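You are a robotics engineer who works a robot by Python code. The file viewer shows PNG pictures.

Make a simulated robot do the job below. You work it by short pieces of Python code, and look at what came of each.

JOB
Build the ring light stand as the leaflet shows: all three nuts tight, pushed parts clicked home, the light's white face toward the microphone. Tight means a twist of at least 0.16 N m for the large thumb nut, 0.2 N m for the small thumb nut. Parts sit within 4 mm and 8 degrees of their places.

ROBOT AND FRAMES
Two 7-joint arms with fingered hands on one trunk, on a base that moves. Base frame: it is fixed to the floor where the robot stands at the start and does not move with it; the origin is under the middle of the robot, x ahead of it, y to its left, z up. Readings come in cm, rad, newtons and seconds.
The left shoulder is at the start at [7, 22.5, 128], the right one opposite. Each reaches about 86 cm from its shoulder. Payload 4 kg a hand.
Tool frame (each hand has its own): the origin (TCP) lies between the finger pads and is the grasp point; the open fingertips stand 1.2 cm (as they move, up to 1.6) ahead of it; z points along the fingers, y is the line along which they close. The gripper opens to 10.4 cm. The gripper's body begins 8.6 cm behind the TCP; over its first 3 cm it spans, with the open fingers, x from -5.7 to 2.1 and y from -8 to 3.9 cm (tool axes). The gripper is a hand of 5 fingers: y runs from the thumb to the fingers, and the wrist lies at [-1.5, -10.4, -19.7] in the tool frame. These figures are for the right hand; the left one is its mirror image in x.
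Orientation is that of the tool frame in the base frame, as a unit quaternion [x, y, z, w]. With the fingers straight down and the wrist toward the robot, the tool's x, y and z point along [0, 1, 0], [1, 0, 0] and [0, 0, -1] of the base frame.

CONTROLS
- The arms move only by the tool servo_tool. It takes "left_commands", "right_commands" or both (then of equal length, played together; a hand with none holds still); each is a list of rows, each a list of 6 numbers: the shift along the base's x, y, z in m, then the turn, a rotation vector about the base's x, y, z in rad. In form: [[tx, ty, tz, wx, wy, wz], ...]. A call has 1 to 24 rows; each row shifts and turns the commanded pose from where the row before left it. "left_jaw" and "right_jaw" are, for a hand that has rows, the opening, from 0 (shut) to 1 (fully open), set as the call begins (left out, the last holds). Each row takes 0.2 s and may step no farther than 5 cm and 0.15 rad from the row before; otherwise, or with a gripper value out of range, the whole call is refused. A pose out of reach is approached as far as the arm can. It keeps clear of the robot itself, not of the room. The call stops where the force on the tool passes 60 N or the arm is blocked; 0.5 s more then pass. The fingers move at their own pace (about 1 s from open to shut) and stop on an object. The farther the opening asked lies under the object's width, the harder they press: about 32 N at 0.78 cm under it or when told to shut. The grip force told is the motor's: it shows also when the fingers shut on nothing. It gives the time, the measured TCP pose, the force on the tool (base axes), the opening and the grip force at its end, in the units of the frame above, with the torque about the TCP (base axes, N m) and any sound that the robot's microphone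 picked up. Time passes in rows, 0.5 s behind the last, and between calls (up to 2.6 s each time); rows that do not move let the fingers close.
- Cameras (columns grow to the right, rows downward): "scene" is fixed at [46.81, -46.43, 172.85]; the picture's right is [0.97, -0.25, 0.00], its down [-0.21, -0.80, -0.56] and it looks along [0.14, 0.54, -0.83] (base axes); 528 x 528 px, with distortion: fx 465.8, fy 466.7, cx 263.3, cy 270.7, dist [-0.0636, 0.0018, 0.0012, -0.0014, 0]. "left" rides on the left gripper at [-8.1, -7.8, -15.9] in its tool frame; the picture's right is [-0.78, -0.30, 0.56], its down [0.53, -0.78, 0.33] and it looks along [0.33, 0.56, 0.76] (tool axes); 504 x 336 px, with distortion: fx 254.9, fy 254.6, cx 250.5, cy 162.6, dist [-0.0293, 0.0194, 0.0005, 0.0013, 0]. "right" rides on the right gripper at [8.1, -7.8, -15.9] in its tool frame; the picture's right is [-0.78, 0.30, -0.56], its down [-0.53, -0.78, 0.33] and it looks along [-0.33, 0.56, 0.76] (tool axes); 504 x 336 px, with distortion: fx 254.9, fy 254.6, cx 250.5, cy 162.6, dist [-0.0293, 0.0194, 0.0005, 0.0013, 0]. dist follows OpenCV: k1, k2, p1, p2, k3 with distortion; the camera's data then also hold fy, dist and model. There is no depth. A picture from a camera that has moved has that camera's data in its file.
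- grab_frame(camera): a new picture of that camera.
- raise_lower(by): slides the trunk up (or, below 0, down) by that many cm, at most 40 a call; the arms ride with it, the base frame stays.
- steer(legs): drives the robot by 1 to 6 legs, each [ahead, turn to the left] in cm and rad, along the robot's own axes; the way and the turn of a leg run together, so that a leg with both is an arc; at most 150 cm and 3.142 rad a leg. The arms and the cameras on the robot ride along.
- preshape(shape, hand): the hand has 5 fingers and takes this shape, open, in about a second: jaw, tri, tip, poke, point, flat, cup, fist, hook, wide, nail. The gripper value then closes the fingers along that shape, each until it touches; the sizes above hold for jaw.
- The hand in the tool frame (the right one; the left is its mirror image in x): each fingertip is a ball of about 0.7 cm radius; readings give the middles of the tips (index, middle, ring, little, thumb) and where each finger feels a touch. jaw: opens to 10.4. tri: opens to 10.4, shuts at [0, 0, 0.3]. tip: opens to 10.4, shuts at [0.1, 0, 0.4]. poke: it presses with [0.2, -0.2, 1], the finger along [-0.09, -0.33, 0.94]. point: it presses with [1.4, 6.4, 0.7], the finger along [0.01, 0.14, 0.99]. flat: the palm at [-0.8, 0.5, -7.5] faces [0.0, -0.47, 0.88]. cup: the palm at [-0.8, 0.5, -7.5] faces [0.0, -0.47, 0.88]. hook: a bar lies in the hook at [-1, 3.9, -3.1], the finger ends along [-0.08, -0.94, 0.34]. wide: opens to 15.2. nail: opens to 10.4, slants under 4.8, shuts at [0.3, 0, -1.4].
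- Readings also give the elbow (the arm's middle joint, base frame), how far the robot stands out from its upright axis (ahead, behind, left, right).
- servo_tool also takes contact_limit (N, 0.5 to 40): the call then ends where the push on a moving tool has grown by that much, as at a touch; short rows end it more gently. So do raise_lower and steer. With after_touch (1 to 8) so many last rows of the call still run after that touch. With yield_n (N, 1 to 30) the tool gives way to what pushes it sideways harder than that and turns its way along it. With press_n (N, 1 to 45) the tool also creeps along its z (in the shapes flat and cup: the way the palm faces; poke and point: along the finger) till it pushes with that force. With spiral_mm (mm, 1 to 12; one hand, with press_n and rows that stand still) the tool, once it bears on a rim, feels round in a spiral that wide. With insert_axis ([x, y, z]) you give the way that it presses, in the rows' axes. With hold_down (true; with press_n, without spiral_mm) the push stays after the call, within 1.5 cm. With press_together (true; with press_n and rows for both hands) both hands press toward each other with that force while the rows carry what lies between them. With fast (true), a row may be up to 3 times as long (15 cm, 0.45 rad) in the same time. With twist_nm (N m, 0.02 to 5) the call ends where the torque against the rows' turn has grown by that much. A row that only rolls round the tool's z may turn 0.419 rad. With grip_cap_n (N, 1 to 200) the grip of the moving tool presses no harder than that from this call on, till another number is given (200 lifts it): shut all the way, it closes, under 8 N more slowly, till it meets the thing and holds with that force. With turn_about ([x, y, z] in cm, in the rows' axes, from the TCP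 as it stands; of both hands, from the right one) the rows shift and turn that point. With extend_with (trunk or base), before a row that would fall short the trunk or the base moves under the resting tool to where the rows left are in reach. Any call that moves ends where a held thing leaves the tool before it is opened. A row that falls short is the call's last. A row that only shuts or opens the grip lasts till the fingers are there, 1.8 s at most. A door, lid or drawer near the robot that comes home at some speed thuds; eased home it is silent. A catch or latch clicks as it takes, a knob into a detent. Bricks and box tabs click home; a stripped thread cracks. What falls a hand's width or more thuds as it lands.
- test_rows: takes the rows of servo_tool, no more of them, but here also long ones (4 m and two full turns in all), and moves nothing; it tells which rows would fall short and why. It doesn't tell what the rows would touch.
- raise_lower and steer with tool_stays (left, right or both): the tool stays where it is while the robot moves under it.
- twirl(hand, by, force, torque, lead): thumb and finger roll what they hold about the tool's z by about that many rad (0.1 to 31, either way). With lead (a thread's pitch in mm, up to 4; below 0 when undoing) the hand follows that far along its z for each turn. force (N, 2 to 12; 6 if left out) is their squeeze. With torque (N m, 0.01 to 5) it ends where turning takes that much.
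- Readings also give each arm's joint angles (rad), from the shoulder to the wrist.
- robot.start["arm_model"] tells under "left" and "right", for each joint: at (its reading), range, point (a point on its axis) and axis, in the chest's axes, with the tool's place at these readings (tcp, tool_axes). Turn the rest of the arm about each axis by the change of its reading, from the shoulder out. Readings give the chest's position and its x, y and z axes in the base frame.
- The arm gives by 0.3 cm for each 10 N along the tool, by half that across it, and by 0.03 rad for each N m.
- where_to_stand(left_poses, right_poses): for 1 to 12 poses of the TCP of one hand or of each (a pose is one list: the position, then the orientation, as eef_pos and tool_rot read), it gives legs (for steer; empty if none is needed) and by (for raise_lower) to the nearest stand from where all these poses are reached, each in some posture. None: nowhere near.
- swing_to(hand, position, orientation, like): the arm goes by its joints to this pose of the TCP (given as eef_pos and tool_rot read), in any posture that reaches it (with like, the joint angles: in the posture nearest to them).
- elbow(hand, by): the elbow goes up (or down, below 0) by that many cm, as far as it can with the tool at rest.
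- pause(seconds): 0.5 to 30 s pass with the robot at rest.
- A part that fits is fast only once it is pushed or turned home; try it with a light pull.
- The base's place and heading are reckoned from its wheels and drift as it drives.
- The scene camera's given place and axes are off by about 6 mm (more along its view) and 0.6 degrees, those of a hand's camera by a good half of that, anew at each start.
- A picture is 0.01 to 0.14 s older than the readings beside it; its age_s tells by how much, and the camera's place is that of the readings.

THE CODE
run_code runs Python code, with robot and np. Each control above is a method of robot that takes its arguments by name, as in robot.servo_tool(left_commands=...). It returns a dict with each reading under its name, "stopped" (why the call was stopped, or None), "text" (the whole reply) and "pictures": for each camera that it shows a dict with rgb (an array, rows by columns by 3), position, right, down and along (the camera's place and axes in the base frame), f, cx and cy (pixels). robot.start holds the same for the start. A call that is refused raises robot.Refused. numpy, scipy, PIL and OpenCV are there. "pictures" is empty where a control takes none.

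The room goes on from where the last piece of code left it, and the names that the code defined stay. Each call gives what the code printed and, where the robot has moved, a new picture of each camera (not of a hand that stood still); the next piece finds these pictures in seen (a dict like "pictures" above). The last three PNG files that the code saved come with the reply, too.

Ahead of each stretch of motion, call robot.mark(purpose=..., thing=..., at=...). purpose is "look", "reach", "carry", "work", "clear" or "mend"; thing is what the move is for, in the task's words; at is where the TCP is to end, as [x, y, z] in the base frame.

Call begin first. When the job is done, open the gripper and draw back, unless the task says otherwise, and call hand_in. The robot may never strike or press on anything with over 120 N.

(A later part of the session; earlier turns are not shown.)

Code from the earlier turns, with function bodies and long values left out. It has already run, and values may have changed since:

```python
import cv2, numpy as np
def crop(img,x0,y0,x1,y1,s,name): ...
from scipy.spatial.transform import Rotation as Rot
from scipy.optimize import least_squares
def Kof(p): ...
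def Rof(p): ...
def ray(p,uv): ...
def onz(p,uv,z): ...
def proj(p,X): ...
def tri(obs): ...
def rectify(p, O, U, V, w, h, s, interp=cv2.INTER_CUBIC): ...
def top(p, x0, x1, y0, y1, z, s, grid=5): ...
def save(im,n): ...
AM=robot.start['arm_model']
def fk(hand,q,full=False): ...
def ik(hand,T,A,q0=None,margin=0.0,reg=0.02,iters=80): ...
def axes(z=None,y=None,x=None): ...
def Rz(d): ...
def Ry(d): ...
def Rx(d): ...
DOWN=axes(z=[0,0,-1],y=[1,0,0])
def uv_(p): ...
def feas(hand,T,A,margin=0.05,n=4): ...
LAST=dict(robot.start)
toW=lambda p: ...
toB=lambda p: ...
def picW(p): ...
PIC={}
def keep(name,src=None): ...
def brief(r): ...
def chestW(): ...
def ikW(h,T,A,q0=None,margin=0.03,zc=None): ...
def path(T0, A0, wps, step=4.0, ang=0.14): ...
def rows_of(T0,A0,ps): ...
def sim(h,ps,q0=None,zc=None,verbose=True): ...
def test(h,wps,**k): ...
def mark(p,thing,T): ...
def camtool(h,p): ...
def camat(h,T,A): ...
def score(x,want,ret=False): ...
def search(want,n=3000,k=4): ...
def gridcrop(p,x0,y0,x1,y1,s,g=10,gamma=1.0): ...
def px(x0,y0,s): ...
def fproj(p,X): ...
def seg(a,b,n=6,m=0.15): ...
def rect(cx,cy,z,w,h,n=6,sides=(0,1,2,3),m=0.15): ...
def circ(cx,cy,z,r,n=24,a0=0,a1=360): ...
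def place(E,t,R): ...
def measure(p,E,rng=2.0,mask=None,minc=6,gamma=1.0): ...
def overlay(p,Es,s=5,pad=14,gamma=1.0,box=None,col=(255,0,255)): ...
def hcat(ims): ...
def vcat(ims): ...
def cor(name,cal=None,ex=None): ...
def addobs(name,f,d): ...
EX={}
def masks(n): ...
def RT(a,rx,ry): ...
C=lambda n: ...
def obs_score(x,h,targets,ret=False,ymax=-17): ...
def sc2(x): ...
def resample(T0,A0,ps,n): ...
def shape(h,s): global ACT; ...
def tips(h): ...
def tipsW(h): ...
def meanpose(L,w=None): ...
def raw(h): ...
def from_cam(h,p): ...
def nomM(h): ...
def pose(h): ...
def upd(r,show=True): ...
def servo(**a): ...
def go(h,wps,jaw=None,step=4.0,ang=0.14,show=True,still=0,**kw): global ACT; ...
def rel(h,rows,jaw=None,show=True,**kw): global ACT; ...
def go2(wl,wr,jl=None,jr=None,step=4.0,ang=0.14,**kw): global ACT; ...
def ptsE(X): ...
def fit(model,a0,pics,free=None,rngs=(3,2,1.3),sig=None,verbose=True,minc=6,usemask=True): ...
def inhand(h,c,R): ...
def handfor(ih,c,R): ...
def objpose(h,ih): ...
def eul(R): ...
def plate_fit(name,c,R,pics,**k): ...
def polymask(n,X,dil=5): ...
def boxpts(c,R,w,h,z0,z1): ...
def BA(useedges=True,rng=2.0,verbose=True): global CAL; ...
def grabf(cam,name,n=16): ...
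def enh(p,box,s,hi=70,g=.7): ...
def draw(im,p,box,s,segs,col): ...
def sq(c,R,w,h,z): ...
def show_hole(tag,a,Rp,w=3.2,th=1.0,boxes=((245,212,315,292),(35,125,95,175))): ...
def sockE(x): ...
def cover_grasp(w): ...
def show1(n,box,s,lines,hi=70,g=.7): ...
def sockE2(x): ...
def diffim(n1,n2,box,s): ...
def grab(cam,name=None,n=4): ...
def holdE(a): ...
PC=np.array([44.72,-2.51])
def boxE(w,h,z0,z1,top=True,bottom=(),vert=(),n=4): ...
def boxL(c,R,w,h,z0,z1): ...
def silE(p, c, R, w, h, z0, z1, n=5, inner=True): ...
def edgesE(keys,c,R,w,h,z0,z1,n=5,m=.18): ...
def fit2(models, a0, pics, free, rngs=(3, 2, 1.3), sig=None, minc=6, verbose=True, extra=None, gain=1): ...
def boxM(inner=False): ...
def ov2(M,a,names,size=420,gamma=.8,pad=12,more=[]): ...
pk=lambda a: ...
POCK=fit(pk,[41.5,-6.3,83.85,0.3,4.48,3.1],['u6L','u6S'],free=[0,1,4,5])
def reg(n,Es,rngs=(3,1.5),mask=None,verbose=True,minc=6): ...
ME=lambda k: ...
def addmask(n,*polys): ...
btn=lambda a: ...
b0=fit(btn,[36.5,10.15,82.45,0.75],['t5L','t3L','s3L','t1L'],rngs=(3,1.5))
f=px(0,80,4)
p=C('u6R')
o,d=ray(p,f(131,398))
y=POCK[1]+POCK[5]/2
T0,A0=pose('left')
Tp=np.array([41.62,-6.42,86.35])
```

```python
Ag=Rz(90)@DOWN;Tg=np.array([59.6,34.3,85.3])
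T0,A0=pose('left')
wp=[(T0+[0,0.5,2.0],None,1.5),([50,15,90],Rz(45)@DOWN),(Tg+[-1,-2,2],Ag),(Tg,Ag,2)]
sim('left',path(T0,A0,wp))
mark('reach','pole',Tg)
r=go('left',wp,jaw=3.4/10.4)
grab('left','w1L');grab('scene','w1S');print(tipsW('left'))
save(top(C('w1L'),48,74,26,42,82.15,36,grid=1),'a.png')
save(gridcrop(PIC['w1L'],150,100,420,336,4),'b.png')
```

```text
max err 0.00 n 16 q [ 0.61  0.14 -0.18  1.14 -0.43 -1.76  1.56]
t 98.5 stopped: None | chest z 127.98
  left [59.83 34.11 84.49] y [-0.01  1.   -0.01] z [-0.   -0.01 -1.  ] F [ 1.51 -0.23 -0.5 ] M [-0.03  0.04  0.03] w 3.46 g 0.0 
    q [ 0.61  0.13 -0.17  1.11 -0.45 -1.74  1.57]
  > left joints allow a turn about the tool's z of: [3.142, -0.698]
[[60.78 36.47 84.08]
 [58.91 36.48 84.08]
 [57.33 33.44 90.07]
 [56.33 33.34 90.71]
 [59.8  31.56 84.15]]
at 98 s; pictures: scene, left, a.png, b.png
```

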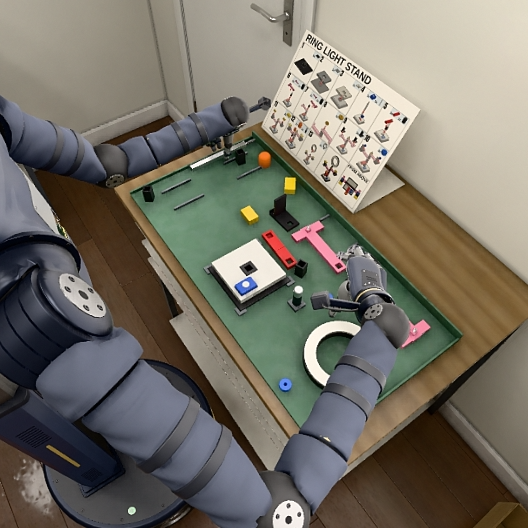

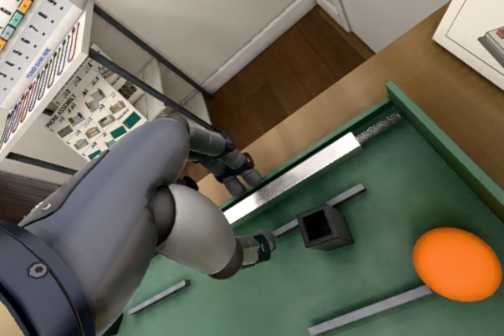

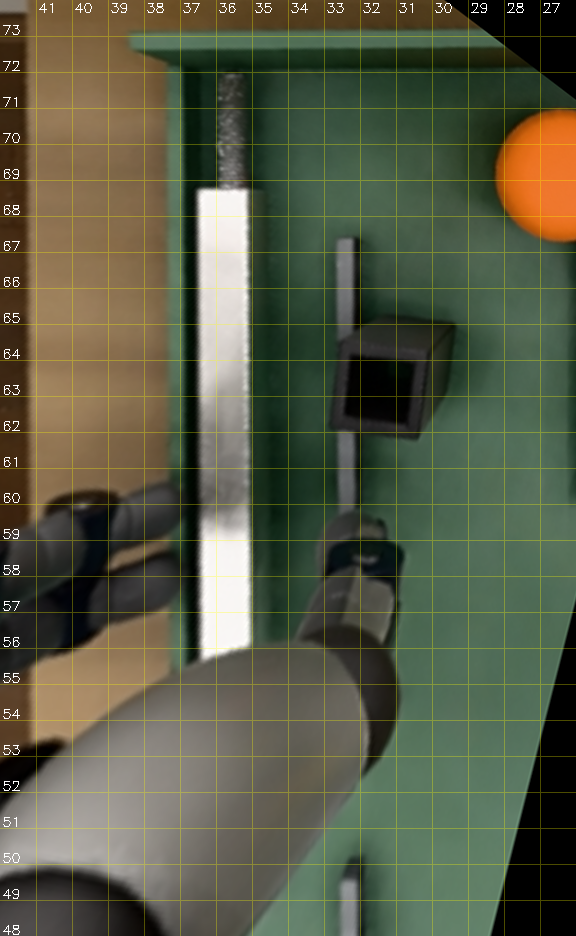

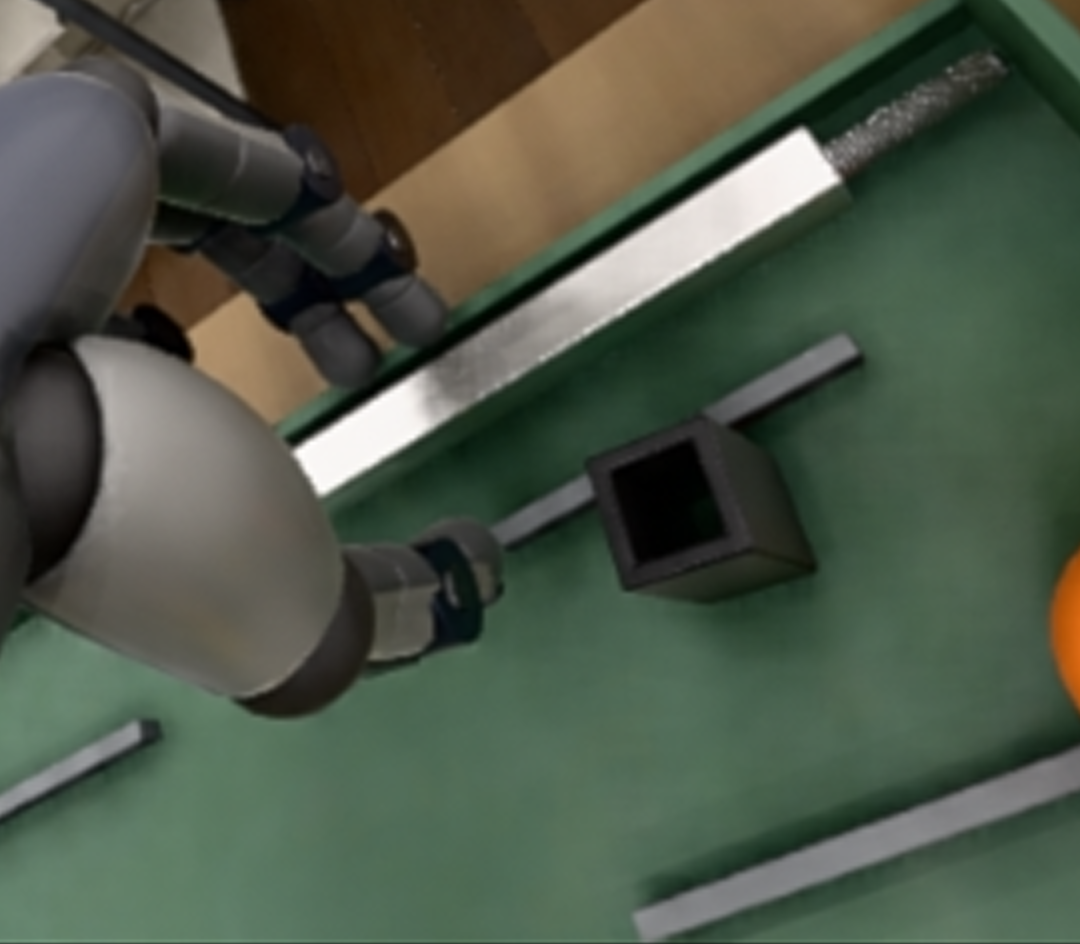

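```python
mark('work','pole',[57.2,32.8,83.2])
r=rel('left',[[-0.1,0.15,-0.5],[0,0,-0.3]]+[[0,0,-0.15]]*6,contact_limit=3)
print(tipsW('left'))
T,A=pose('left');print([None if t is None else (T+A@t).round(2).tolist() for t in LAST['left_touch']])
```

```text
t 100.8 stopped: stopped in row 8 (left hand): the force on the tool changed by as much as was asked; the commanded pose now lies on the row's line, as far along as the tool got | chest z 127.97
  left [59.6  34.61 83.05] y [-0.01  1.   -0.  ] z [-0. -0. -1.] F [1.81 0.3  0.5 ] M [0.01 0.03 0.01] w 3.47 g 0.1 
    q [ 0.59  0.13 -0.16  1.09 -0.45 -1.7   1.59]
  > left_touch: [[-0.94, 2.2, 0.93], -, -, -, -]
  > left joints allow a turn about the tool's z of: [3.142, -0.698]
  > stopped in row 8 (left hand): the force on the tool changed by as much as was asked; the commanded pose now lies on the row's line, as far along as the tool got
[[60.55 36.97 82.65]
 [58.68 36.98 82.64]
 [57.08 33.93 88.62]
 [56.09 33.83 89.26]
 [59.57 32.06 82.71]]
[[60.52, 36.81, 82.11], None, None, None, None]
at 101 s; pictures: scene, left
```

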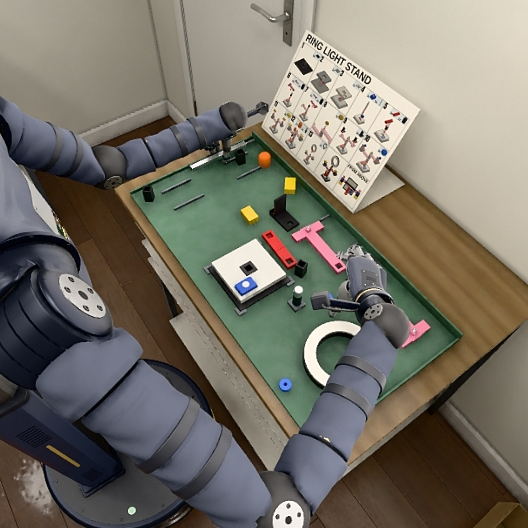

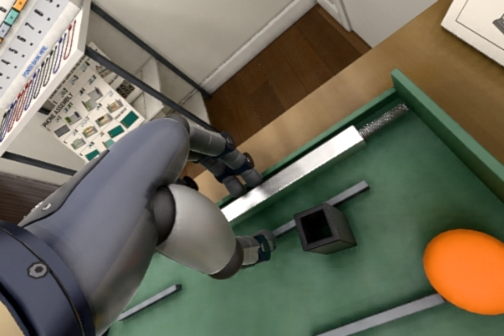

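```python
r=rel('left',[[0,-0.1,-0.1],[-0.3,-0.3,-0.04],[-0.5,-0.35,0],[-0.6,-0.35,0],[-0.6,-0.35,0],[-0.5,-0.25,0]])
grab('left','w2L');grab('scene','w2S');print(tipsW('left'))
save(hcat([top(C('w2L'),46,74,26,42,82.15,32,grid=1),top(C('w2S'),46,74,26,42,82.15,32,grid=1)]),'a.png')
```

```text
t 102.4 stopped: None | chest z 127.98
  left [57.13 32.91 82.93] y [-0.01  1.   -0.  ] z [-0. -0. -1.] F [1.45 1.07 1.  ] M [ 0.07 -0.02  0.01] w 3.56 g 0.1 
    q [ 0.51  0.12 -0.17  1.23 -0.46 -1.76  1.59]
  > left_touch: [[-0.98, 1.96, 0.76], -, -, -, -]
  > left joints allow a turn about the tool's z of: [3.491, -1.047]
[[58.08 35.26 82.53]
 [56.21 35.28 82.52]
 [54.62 32.22 88.5 ]
 [53.62 32.13 89.14]
 [57.1  30.35 82.59]]
at 102 s; pictures: scene, left, a.png
```

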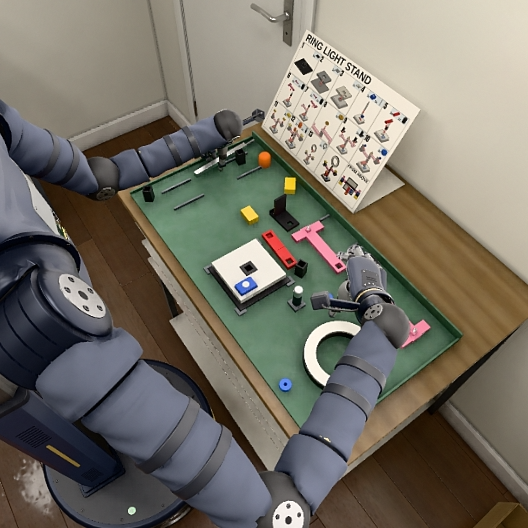

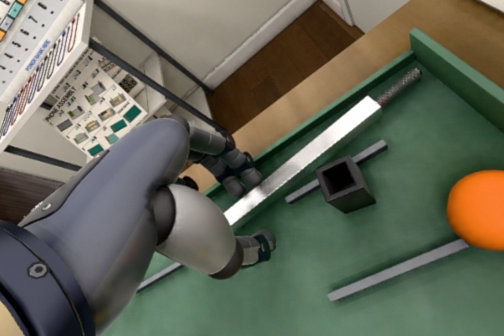

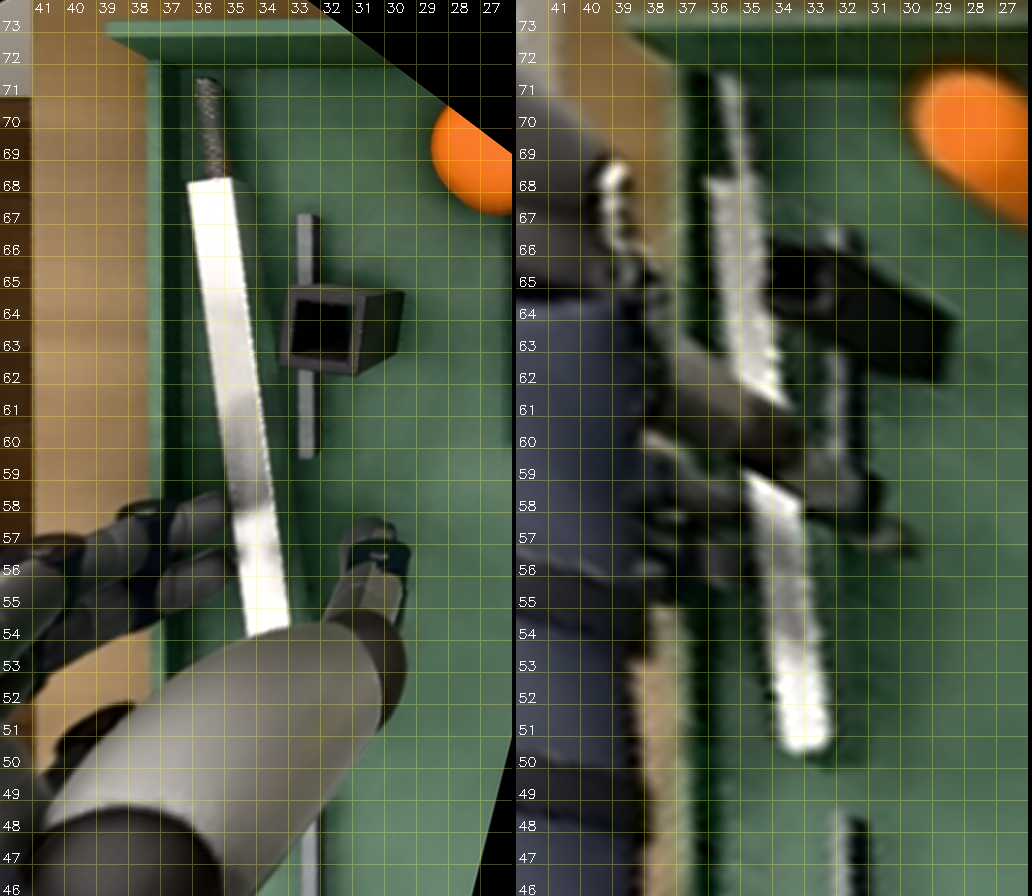

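```python
def gridim(p,O,U,V,w,h,s,o0=(0,0),g=.6,step=2):
    im=rectify(p,O,U,V,w,h,s);im=(255*(im/255)**g).astype(np.uint8).copy();ov=im.copy()
    for a in np.arange(np.ceil(o0[0]/step)*step,o0[0]+w,step):
        u=int((a-o0[0])*s);cv2.line(ov,(u,0),(u,im.shape[0]),(255,255,0),1);[cv2.putText(k,'%g'%a,(u+2,12),0,.45,(255,0,0),1) for k in(im,ov)]
    for a in np.arange(np.ceil(o0[1]/step)*step,o0[1]+h,step):
        v=int((a-o0[1])*s);cv2.line(ov,(0,v),(im.shape[1],v),(255,255,0),1);[cv2.putText(k,'%g'%a,(2,v-2),0,.45,(255,0,0),1) for k in(im,ov)]
    return cv2.addWeighted(im,.7,ov,.3,0)
T,A=PIC['u6L']['tool']
i1=gridim(C('u6R'),T+A@[-6,2,-16],A[:,0],A[:,2],14,19,32,(-6,-16))
T,A=PIC['v5L']['tool']
i2=gridim(C('v5R'),T+A@[0,-14,-22],A[:,1],A[:,2],22,25,28,(-14,-22))
save(hcat([i1,i2]),'a.png')
def poleTop(a): return place(np.vstack([seg((a[4]*0.05,s*a[5]/2,0),(a[4],s*a[5]/2,0),24,.03) for s in(1,-1)]+[seg((x,-a[5]/2,0),(x,a[5]/2,0),3,.25) for x in(0,a[4])]),a[:3],a[3])
pl=fit(poleTop,[50.5,33.25,82.15,7.3,18,1.4],['w2L','w2S'],rngs=(3,1.5))
```

```text
fit [50.85 33.49 81.52  7.68 17.81  1.43] n [42, 53] med [0.08, 0.18]
at 102 s; pictures: a.png
```

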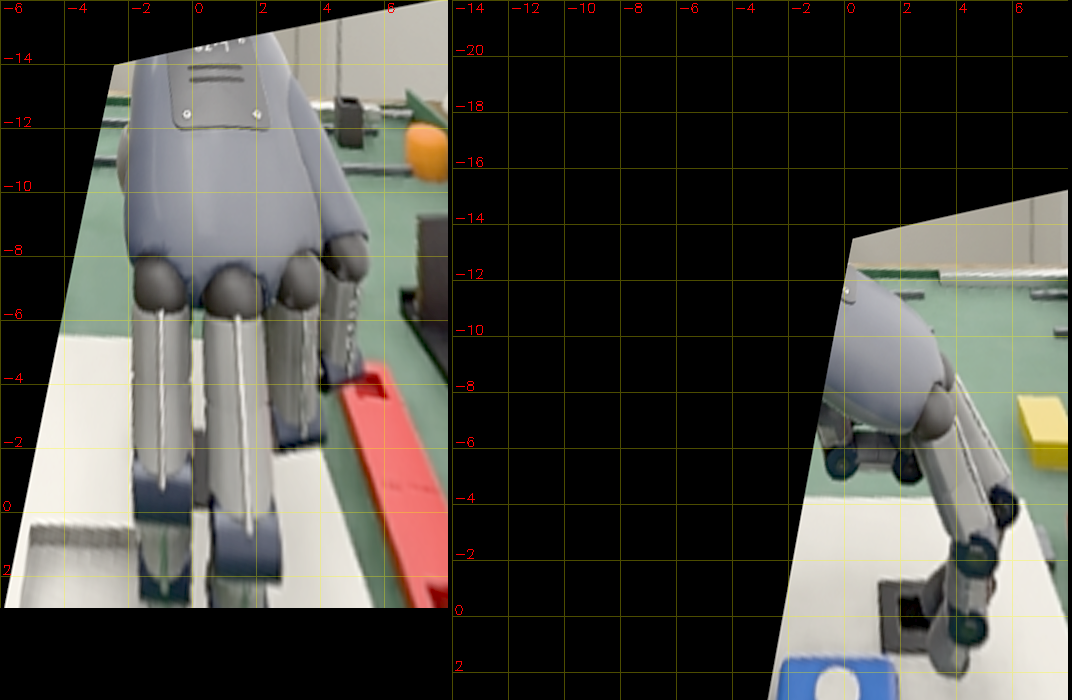

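```python
pl=fit(poleTop,[50.5,33.25,82.15,7.3,18,1.4],['w2L','w2S'],free=[0,1,3,4,5],rngs=(3,1.5))
Rp=Rz(pl[3]);Ag=Rp@Ry(10)@Rz(90)@DOWN;print(Ag)
tipc=pl[:3]+Rp@np.array([7.7,-0.08,0]);tipc[2]=81.78;Tg=tipc-Ag@[0,0,0.38]
T0,A0=pose('left')
mark('reach','pole',Tg)
r=go('left',[(T0+[0.3,0.6,0.6],None,0.6),(Tg+[0,0,1.5],Ag,0.6)],jaw=2.0/10.4,ang=0.1,show=False)
r=go('left',[(Tg+[0,0,0.5],Ag,0.5),(Tg-[0,0,0.1],Ag,0.15)],contact_limit=3)
print(tipsW('left'))
T,A=pose('left');print([None if t is None else (T+A@t).round(2).tolist() for t in r.get('left_touch',[])])
grab('left','w3L');save(gridcrop(PIC['w3L'],190,130,330,280,6),'a.png')
```

```text
fit [50.55 33.04 82.15  7.75 18.    1.37] n [40, 51] med [0.08, 0.42]
[[-0.98 -0.13 -0.17]
 [-0.13  0.99 -0.02]
 [ 0.17 -0.   -0.98]]
t 105.7 stopped: stopped in row 6 (left hand): the force on the tool changed by as much as was asked; the commanded pose now lies on the row's line, as far along as the tool got | chest z 127.98
  left [58.36 33.85 82.26] y [-0.13  0.99  0.  ] z [-0.17 -0.02 -0.98] F [0.13 0.06 0.2 ] M [-0.    0.02 -0.01] w 2.02 g 0.0 
    q [ 0.73  0.08 -0.13  0.82 -0.47 -1.79  1.63]
  > left_touch: [[-1.3, 1.73, 1.13], -, -, -, -]
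  > left joints allow a turn about the tool's z of: [2.967, -0.349]
  > stopped in row 6 (left hand): the force on the tool changed by as much as was asked; the commanded pose now lies on the row's line, as far along as the tool got
[[58.89 35.67 81.63]
 [57.13 35.43 82.06]
 [57.02 32.9  88.28]
 [56.04 32.62 88.97]
 [58.56 32.11 81.95]]
[[59.2, 35.71, 80.92], None, None, None, None]
at 106 s; pictures: scene, left, a.png
```

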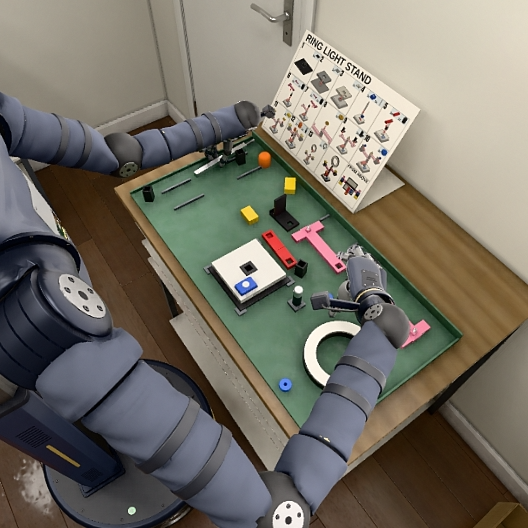

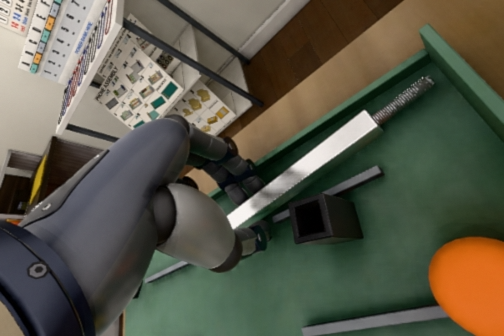

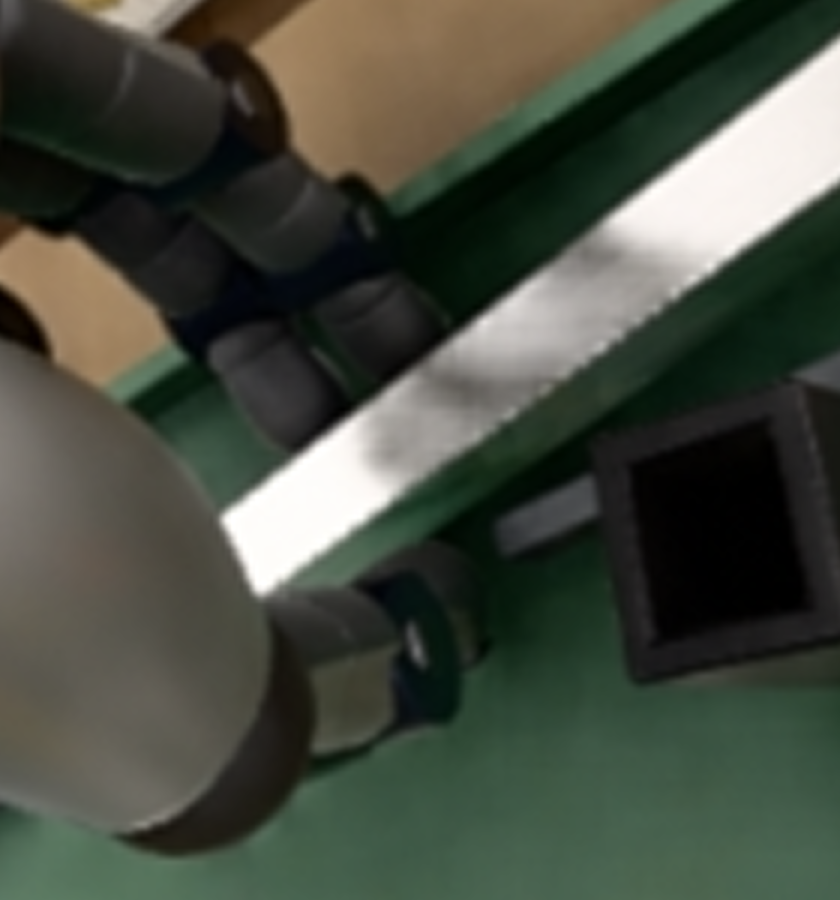

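```python
T0,A0=pose('left');piv=tipsW('left')[0]
Rr=Rp@Ry(-3)@Rx(2.0)@Rp.T
T1=piv+Rr@(T0-piv);print('thumb dz',(Rr@(tipsW('left')[4]-piv)-(tipsW('left')[4]-piv))[2])
r=go('left',[(T1+[0,0.08,0],Rr@A0)],show=False)
r=rel('left',[[0,0,0]],jaw=0,grip_cap_n=28)
print(tipsW('left'))
mark('carry','pole',[44.7,-2.5,89])
r=rel('left',[[0,0,0.3],[0,0,0.5],[0,0,0.8],[0,0,0],[0,0,0]])
grab('left','w4L');grab('scene','w4S');save(gridcrop(PIC['w4L'],190,50,470,280,4),'a.png')
```

```text
thumb dz -0.16457650964003634
t 107.0 stopped: None | chest z 127.91
  left [58.3  33.92 82.18] y [-0.14  0.99  0.04] z [-0.13  0.02 -0.99] F [ 0.3  -1.81  3.8 ] M [-0.09  0.    0.05] w 0.62 g 15.8 
    q [ 0.69  0.08 -0.15  0.88 -0.5  -1.78  1.66]
  > left_mean force: [0.64, -0.59, 3.6]
  > left_touch: [[-0.87, 0.62, 0.52], -, -, -, [-0.14, -1.38, 0.93]]
  > right_mean force: [0.16, -0.33, -0.08]
  > left joints allow a turn about the tool's z of: [3.142, -0.349]
[[59.06 35.15 81.57]
 [57.22 35.18 81.98]
 [56.68 32.71 88.08]
 [55.67 32.4  88.71]
 [58.48 32.47 81.68]]
t 108.3 stopped: None | chest z 127.91
  left [58.08 34.1  83.5 ] y [-0.14  0.99  0.04] z [-0.13  0.02 -0.99] F [ 0.5  -0.39 -0.6 ] M [0.03 0.05 0.03] w 0.71 g 27.5 
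    q [ 0.69  0.09 -0.15  0.93 -0.5  -1.83  1.63]
  > left_mean force: [0.35, -0.23, -0.21]
  > left_touch: [[-0.6, 0.66, 0.28], [0.79, 0.55, 0.28], -, -, [-0.09, -0.6, 0.28]]
  > right_mean force: [0.08, 0.1, 0.08]
  > left joints allow a turn about the tool's z of: [3.142, -0.524]
at 108 s; pictures: scene, left, a.png
```

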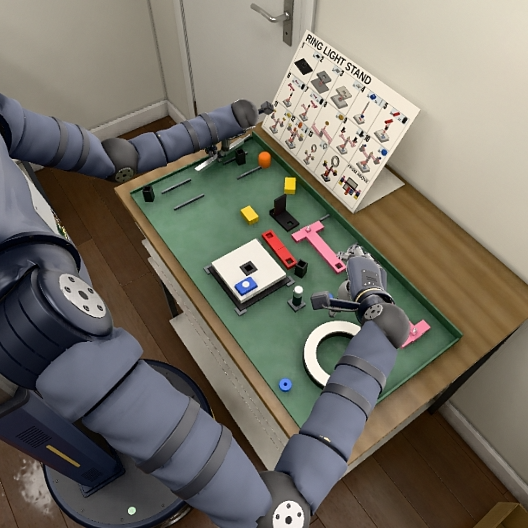

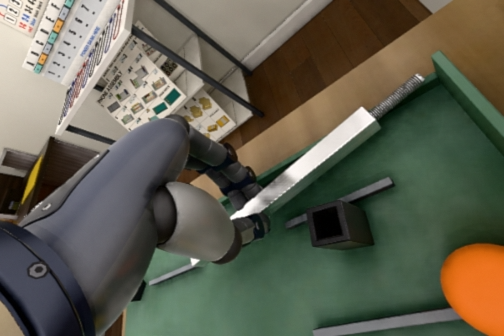

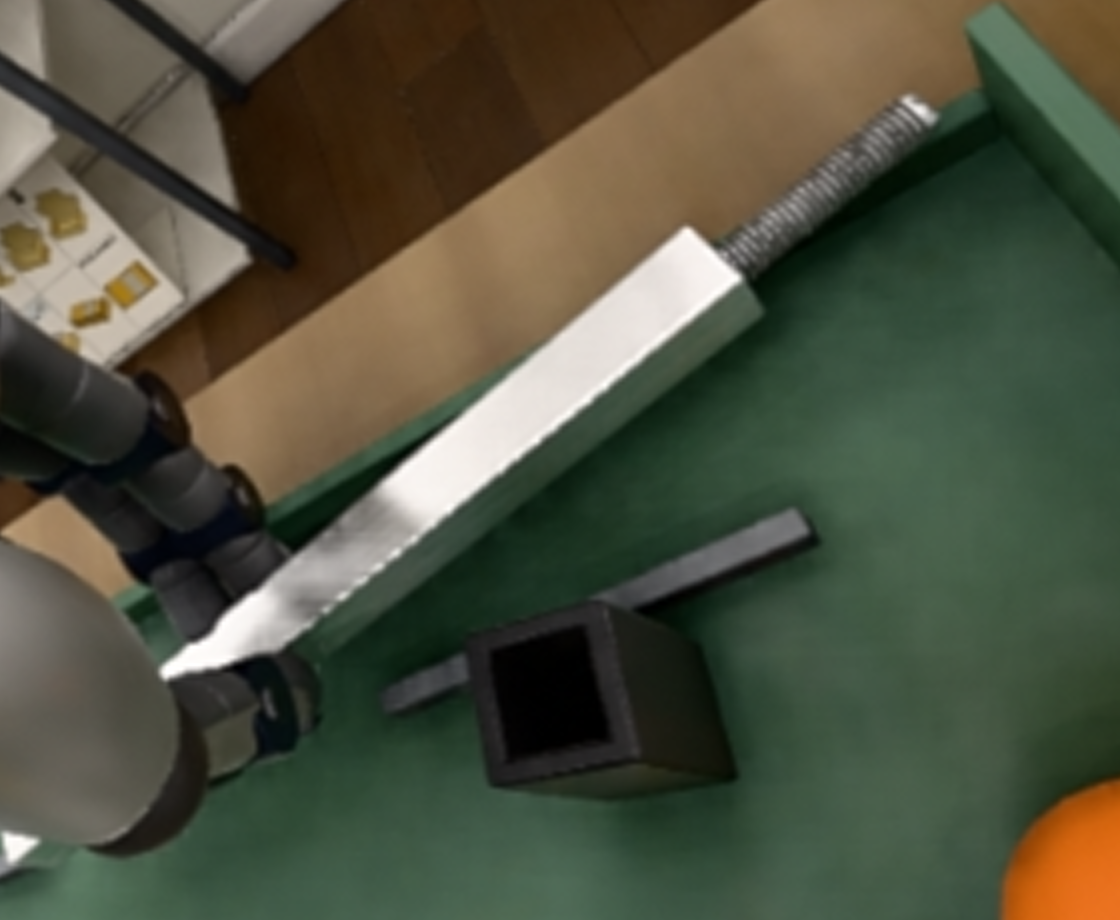

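```python
def obj6(c0,R0,w,h,L,inner=True,n=8,more=None):
    # parameters: shift (3), rotvec deg (3) about the point c0+R0@[0,0,L/2]
    def cr(a):
        R=Rot.from_rotvec(np.radians(a[3:6])).as_matrix()@R0;return c0+R0@[0,0,L/2]+a[:3]-R@[0,0,L/2],R
    def m(a,p,ar):
        k=silE(p,*cr(ar),w,h,0,L,inner=inner);c,R=cr(a)
        E=[edgesE([kk],c,R,w,h,0,L,n=(n*3 if kk[0]==2 and L>3*w else 3),m=(.04 if kk[0]==2 and L>3*w else .25)) for kk in k]
        if more is not None:E.append(more(p,c,R,*cr(ar)))
        return np.vstack(E)
    return m,cr
def cylE(p,c,R,r,z0,z1,n=6):
    v=R.T@(p['position']-c);d=np.hypot(v[0],v[1]);a0=np.arctan2(v[1],v[0]);da=np.arccos(min(1,r/d))
    return place(np.vstack([seg((r*np.cos(a),r*np.sin(a),z0),(r*np.cos(a),r*np.sin(a),z1),n,.1) for a in(a0+da,a0-da)]),c,R)
stud=lambda p,c,R,cr_,Rr_:cylE(p,c,R,0.4,18.2,21.1)
R0=Rz(pl[3])@Ry(90);c0=np.array([pl[0],pl[1],81.46+1.45])
Mp,cr=obj6(c0,R0,1.4,1.4,18,more=stud)
x=fit2(Mp,np.zeros(6),['w4L','w4S'],range(6),rngs=(8,5,3,1.5))
c,R=cr(x);print(c,R[:,2]);IHP=inhand('left',c,R);print(IHP)
save(hcat([overlay(C('w4L'),[Mp(x,C('w4L'),x)],3.5,box=(170,50,450,280)),overlay(C('w4S'),[Mp(x,C('w4S'),x)],400)]),'a.png')
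```

```text
fit [-0.01 -0.33  0.94  0.1   6.7   5.2 ] n [33, 74] med [0.54, 0.46]
[50.75 31.92 84.88] [ 0.97  0.22 -0.11]
(array([ 7.68, -1.1 , -0.44]), array([[-0.01,  0.08, -1.  ],
       [-0.03,  1.  ,  0.08],
       [ 1.  ,  0.03, -0.01]]))
at 108 s; pictures: a.png
```

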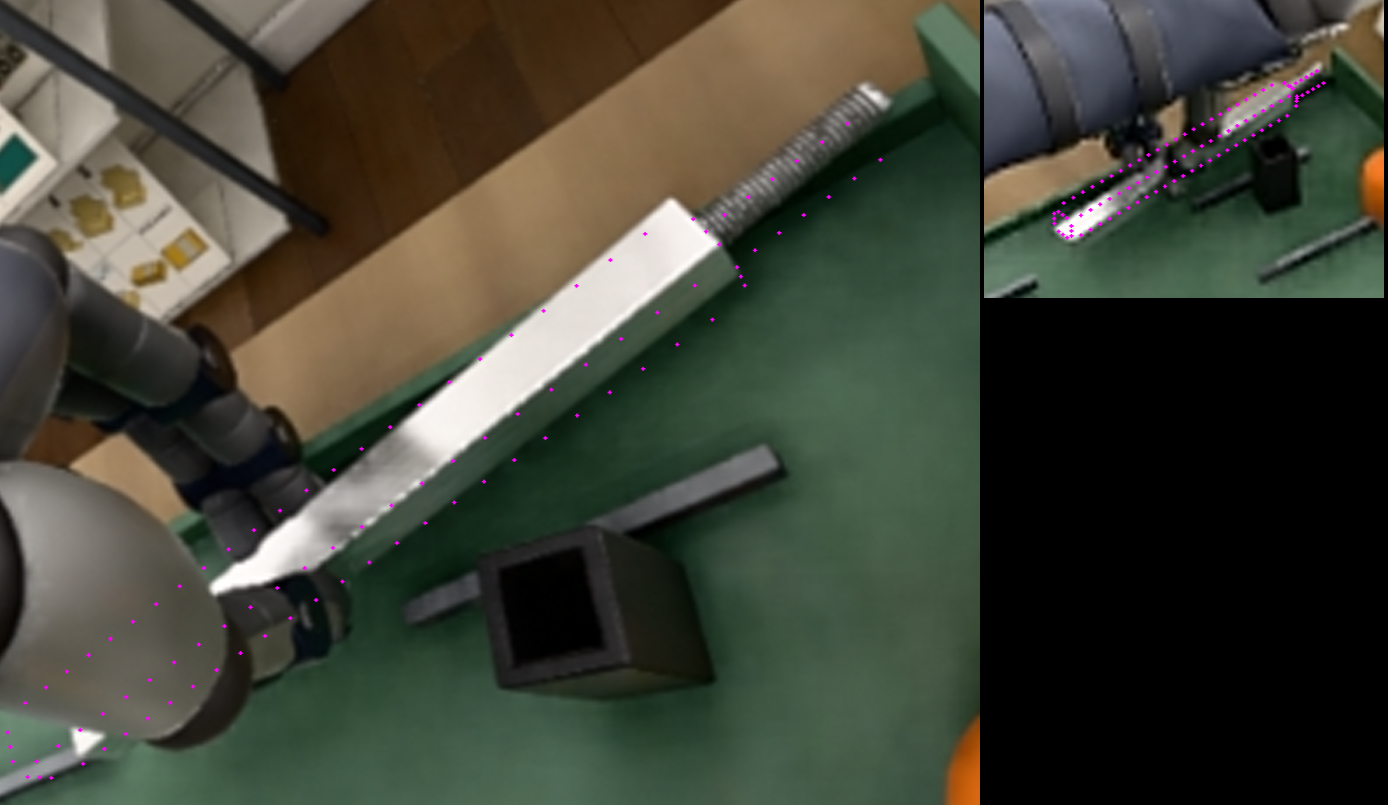

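```python
def pnp(c0,R0,obs,prior=(1,1,1,15,15,15),piv=np.zeros(3)):
    def cr(a):
        R=Rot.from_rotvec(np.radians(a[3:6])).as_matrix()@R0;return c0+R0@piv+a[:3]-R@piv,R
    cams={n:C(n) for n,_,_ in obs}
    def f(a):
        c,R=cr(a);return np.r_[a/np.array(prior),np.concatenate([(fproj(cams[n],(c+R@np.array(X,float))[None])[0]-uv)/0.6 for n,X,uv in obs])]
    s=least_squares(f,np.zeros(6));print('pnp',s.x,'res',(s.fun[6:]*.6).round(1));return cr(s.x)
f1=px(190,50,4);f2=px(170,50,3.5)
# pole frame: x = down, y = left, z = toward the stud
obs=[('w4L',(-.7,.7,18),f1(688,226)),('w4L',(-.7,-.7,18),f1(743,279)),('w4L',(.7,-.7,18),f1(764,312)),('w4L',(0,0,21.2),f1(922,108)),('w4L',(-.7,.7,0),f2(72,730)),('w4L',(-.7,-.7,0),f2(80,757))]
c,R=pnp(c0,R0,obs,prior=(.4,.15,.15,10,10,10),piv=np.array([0,0,7.7]))
Mp,cr=obj6(c,R,1.4,1.4,18,more=stud)
x=fit2(Mp,np.zeros(6),['w4L','w4S'],range(6),rngs=(2,1.3),sig=[.2,.2,.2,2,2,2])
c,R=cr(x);print(c,R[:,2]);IHP=inhand('left',c,R);print(IHP,IHP[0]+IHP[1]@[0,0,7.7])
save(hcat([overlay(C('w4L'),[Mp(x,C('w4L'),x)],3.5,box=(170,50,450,280)),overlay(C('w4S'),[Mp(x,C('w4S'),x)],400)]),'a.png')
```

```text
pnp [-0.02 -0.21  0.02  2.97  0.2   5.3 ] res [-1.  -0.9  0.3  0.3  1.6  0.5 -0.9  0.3 -0.7 -4.2  0.9  3.6]
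fit [-0.03  0.27 -0.17 -0.02  2.69  0.79] n [63, 88] med [0.3, 0.2]
[50.67 32.28 83.13] [ 0.97  0.24 -0.04]
(array([ 7.49, -0.8 ,  1.31]), array([[-0.08,  0.1 , -0.99],
       [ 0.02,  0.99,  0.1 ],
       [ 1.  , -0.01, -0.08]])) [-0.15 -0.01  0.66]
at 108 s; pictures: a.png
```

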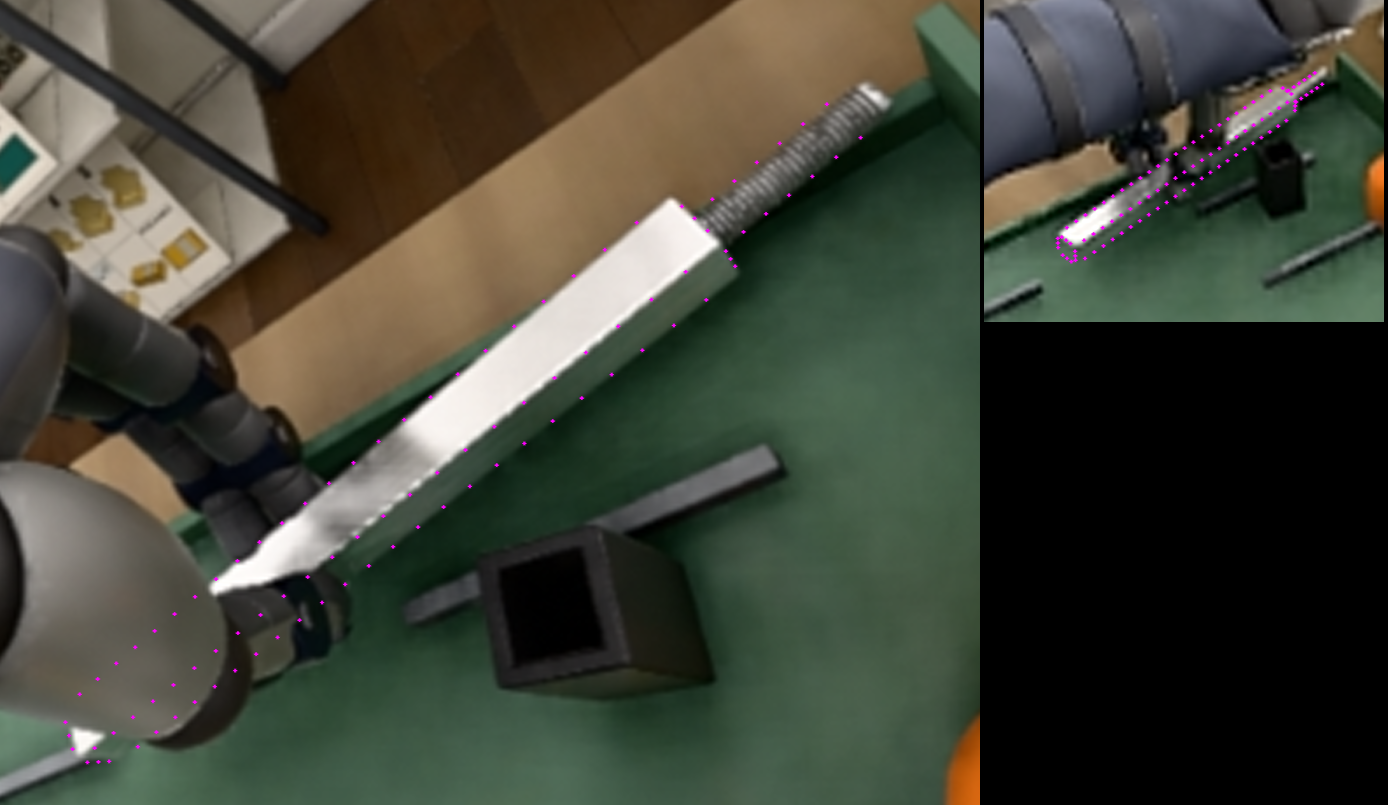

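```python
def hand_spheres(h,opening=2.0,shp='tri'):
    # given for the left hand; the right is mirrored in x
    S=[];o=opening/2+0.7
    def chain(pts,r0,r1,n=3):
        for a,b in zip(pts[:-1],pts[1:]):
            for t in np.linspace(0,1,n):S.append(list(np.array(a)*(1-t)+np.array(b)*t)+[r0+(r1-r0)*t])
    zt=-1.45 if shp=='nail' else 0.35
    if shp=='nail':
        chain([(-1,3,-8),(-.5,o+3.2,-5),(-.2,o+2,-2.6),(0,o,zt)],1.0,.85);chain([(-.3,-3,-6),(0,-o-2.3,-2.3),(0,-o,zt)],1.1,.85)
    else:
        for x in((-.9,.95) if shp in('tri','jaw') else(-.3,)):
            chain([(x*1.2,3,-8),(x,min(max(o+1.8,3.6),o*.4+3.6),-4),(x,o+max(0,1.3-o*.2),-1.6),(x,o,zt)],1.0,.85)
        chain([(-.3,-2.8,-5.5),(0,-o-max(0,.9-o*.2),-2.2),(0,-o,zt)],1.15,.85)
    cur=[(3.1,-8.5,-4.6),(4.6,-9,-5.3)]+([(1.1,-8,-3.6)] if shp in('tip','nail') else [])
    if shp!='jaw':
        for x,z0,z1 in cur:chain([(x,2.7,z0),(x,2.2,z1),(x-.3,0,z1),(x-.5,-.8,z1-1.5)],.9,.8)
    else:
        for x,z in((2.8,0),(4.3,-1.8)):chain([(x+.3,2.7,-8.5),(x,o+2,z-4),(x,o,z)],.9,.8)
    S.append([-.2,-2.8,-7.8,2.2]);S.append([0,-2.8,-10,2.0])
    for t in np.linspace(0,1,5):
        for x in np.linspace(-.5,4.0-1.0*t,4):S.append([x,2.2-7.5*t,-8.7-5*t,1.7+.5*t])
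    for t in np.linspace(0,1,3):S.append([1.5,-6.3-4.1*t,-14.3-5.4*t,3.6+.9*t])
    chain([(-1,-8,-16.5),(-8.3,-8.3,-16.8)],1.0,1.0,5);S.append([-8.5,-8.4,-16.8,2.4])
    S=np.array(S)
    if h=='right':S[:,0]*=-1
    return S
def arm_spheres(h,q,c=None):
    _,_,p,_=fk(h,q,True);c=chestW() if c is None else c;S=[]
    for t in np.linspace(0,1,9):S.append(list(c+p[3]*(1-t)+p[5]*t)+[5.0-.7*t])
    for t in np.linspace(0,1,7):S.append(list(c+p[1]*(1-t)+p[3]*t)+[5.5])
    return np.array(S)
OB={}
def ob(name,c,w,h,z0,z1,yaw=0):OB[name]=(np.array([c[0],c[1],(z0+z1)/2]),np.array([w,h,z1-z0])/2,Rz(yaw))
ob('mat',(65,-2),70,100,60,80.8);ob('cover',PC,12.5,12.5,80.8,83.9);ob('remote',(41.55,-6.3),4.3,3,83,85)
ob('backwall',(72.5,-2),.6,80,80.8,84);ob('rimL',(52.5,37.3),40,.5,80.8,82);ob('rimR',(52.5,-42),40,.5,80.8,82)
ob('sp1',(36.8,31.1),2.2,2.2,80.8,85,35);ob('sp2',(63.9,30.7),2.2,2.2,80.8,85);ob('sp3',(54.9,-8.6),2.2,2.2,80.8,85,20)
ob('orange',(69.2,26.3),3.8,3.8,80.8,85.5);ob('yel1',(69.5,15),2.9,4.5,80.8,82.5,-39);ob('yel2',(54.7,12.3),2.9,4.5,80.8,82.5)
ob('brA',(61.5,7),3.9,7.5,80.8,81.4);ob('brAu',(61.5,9),3.9,.7,80.8,87);ob('brB',(66,-17.9),7.5,3.9,80.8,81.4);ob('brBu',(68.2,-17.9),.7,3.9,80.8,87)
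ob('mic',(49.35,-14.95),2.2,2.2,80.8,87.2);ob('ring',(49.1,-30.8),15.8,15.8,80.8,82.9);ob('nutA',(55.6,-18.05),2.6,2.6,80.8,82.1)
for k in range(6):ob('leaf%d'%k,(79.2+2.5*k+2,20),4,42,80.5,80.5+4.4*(k+1))
def clear(S,skip=()):
    out={}
    for k,(c,hs,R) in OB.items():
        if k in skip:continue
        d=np.abs((S[:,:3]-c)@R)-hs;dd=np.linalg.norm(np.maximum(d,0),axis=1)+np.minimum(d.max(1),0)-S[:,3];out[k]=(float(dd.min()),int(dd.argmin()))
    return out
def world(S,T,A):return np.c_[T+S[:,:3]@A.T,S[:,3]]
def check(h,wps,opening=2.0,shp='tri',held=None,skip=(),start=None,q0=None,thr=1.5,zc=None,other=True,oshp=('tri',6)):
    T0,A0=pose(h) if start is None else start;ps=path(T0,A0,wps,2.0,0.1);q=np.array(LAST[h+'_joint angles'] if q0 is None else q0)
    H=hand_spheres(h,opening,shp);H=H if held is None else np.vstack([H,held]);worst={};me=0;c=chestW().copy()
    if zc is not None:c[2]=zc
    o='left' if h=='right' else 'right'
    SO=np.vstack([world(hand_spheres(o,oshp[1],oshp[0]),*pose(o)),arm_spheres(o,LAST[o+'_joint angles'])]);mo=99;lim=np.array(AM[h]['range']);mg=np.ones(7)*9
    for i,(T,A) in enumerate(ps):
        q,e=ikW(h,T,A,q,zc=zc);me=max(me,e);mg=np.minimum(mg,np.minimum(q-lim[:,0],lim[:,1]-q))
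        S=np.vstack([world(H,T,A),arm_spheres(h,q,c)])
        for k,(d,j) in clear(S,skip).items():
            if d<worst.get(k,(99,))[0]:worst[k]=(d,i,H[j,:3].round(1).tolist() if j<len(H) else 'arm')
        if other:mo=min(mo,(np.linalg.norm(S[:,None,:3]-SO[None,:,:3],axis=2)-S[:,None,3]-SO[None,:,3]).min())
    print(h,'n',len(ps),'ik err %.2f'%me,'q',q,'margin',mg.min().round(2),'j',mg.argmin()+1,'other arm %.1f'%mo,'elbow',c+fk(h,q,True)[2][3])
    for k,v in worst.items():
        if v[0]<thr:print('   ',k,'%.1f'%v[0],'at',v[1],v[2])
    return q
def heldS(ih,pts,r):return np.array([list(ih[0]+ih[1]@np.array(p,float))+[r] for p in pts])
RP=Rz(0.5)@np.array([[0,1,0],[-1,0,0],[0,0,1.]])
wf=handfor(IHP,[PC[0],PC[1],85.5],RP);print(wf)
T0,A0=pose('left');rv=Rot.from_matrix(wf[1]@A0.T).as_rotvec();mid=lambda t:Rot.from_rotvec(rv*t).as_matrix()@A0
wp=[(T0+[-0.5,-0.5,4.5],None,2.0),([53,25,94],mid(.35)),([47,10,96],mid(.85)),(wf[0]+[0,2,2],wf[1]),wf+(1.5,)]
q=check('left',wp+[(wf[0]-[0,0,4.25],None)],0.7,held=heldS(IHP,[(0,0,z) for z in range(1,22,2)],0.8),skip=('cover',))
print(clear(world(hand_spheres('left',.7),wf[0]-[0,0,4.25],wf[1]))['cover'])
test('left',wp)
```

```text
(array([44.75, -1.84, 93.11]), array([[ 0.1 ,  0.99, -0.  ],
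       [ 0.08, -0.01, -1.  ],
       [-0.99,  0.1 , -0.08]]))
left n 35 ik err 0.00 q [-0.14 -0.07 -0.06  1.55  1.63 -0.88 -0.34] margin 0.04 j 6 other arm 17.4 elbow [ 4.39 20.12 95.06]
    mat 0.6 at 34 [6.5, -0.7, 1.2]
    backwall 0.5 at 0 [-13.3, 1.3, -0.5]
    rimL 1.0 at 0 [-13.3, 1.3, -0.5]
(0.1764773616081693, 36)
every row is in reach
left fingertips at the last pose, as now bent (base frame): [[61.0, 13.5, 94.0], [60.9, 13.7, 92.6], [57.3, 19.7, 91.3], [57.1, 20.2, 90.2], [58.8, 12.8, 93.3]]
at 108 s; pictures: scene
```

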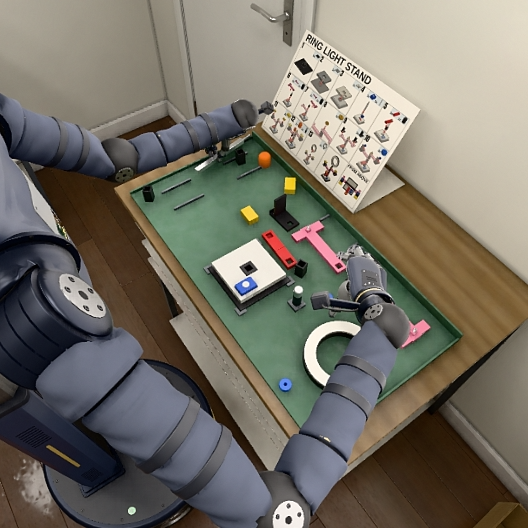

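```python
mark('carry','pole',wf[0])
r=go('left',wp,step=3.5)
grab('left','w5L');grab('right','w5R');grab('scene','w5S');EX['w5R']=EX['v3R']
c,R=objpose('left',IHP);Mp,cr=obj6(c,R,1.4,1.4,18,more=stud);x=np.zeros(6)
save(hcat([overlay(C('w5L'),[Mp(x,C('w5L'),x),ME('boss')],2.5,box=(130,30,470,336)),overlay(C('w5R'),[Mp(x,C('w5R'),x),ME('boss')],4,box=(0,0,140,210))]),'a.png')
```

```text
t 113.5 stopped: None | chest z 127.91
  left [44.76 -1.82 93.1 ] y [ 0.99 -0.01  0.1 ] z [-0.   -1.   -0.08] F [-0.02 -0.63  0.  ] M [ 0.01 -0.   -0.01] w 0.58 g 28.1 
    q [-0.11  0.2  -0.33  1.7   1.8  -0.59 -0.22]
  > left_touch: [[-0.96, 0.46, 0.36], [0.97, 0.68, 0.29], -, -, [0.17, -0.85, 0.32]]
  > left joints allow a turn about the tool's z of: [2.618, 0.0]
at 114 s; pictures: scene, left, a.png
```

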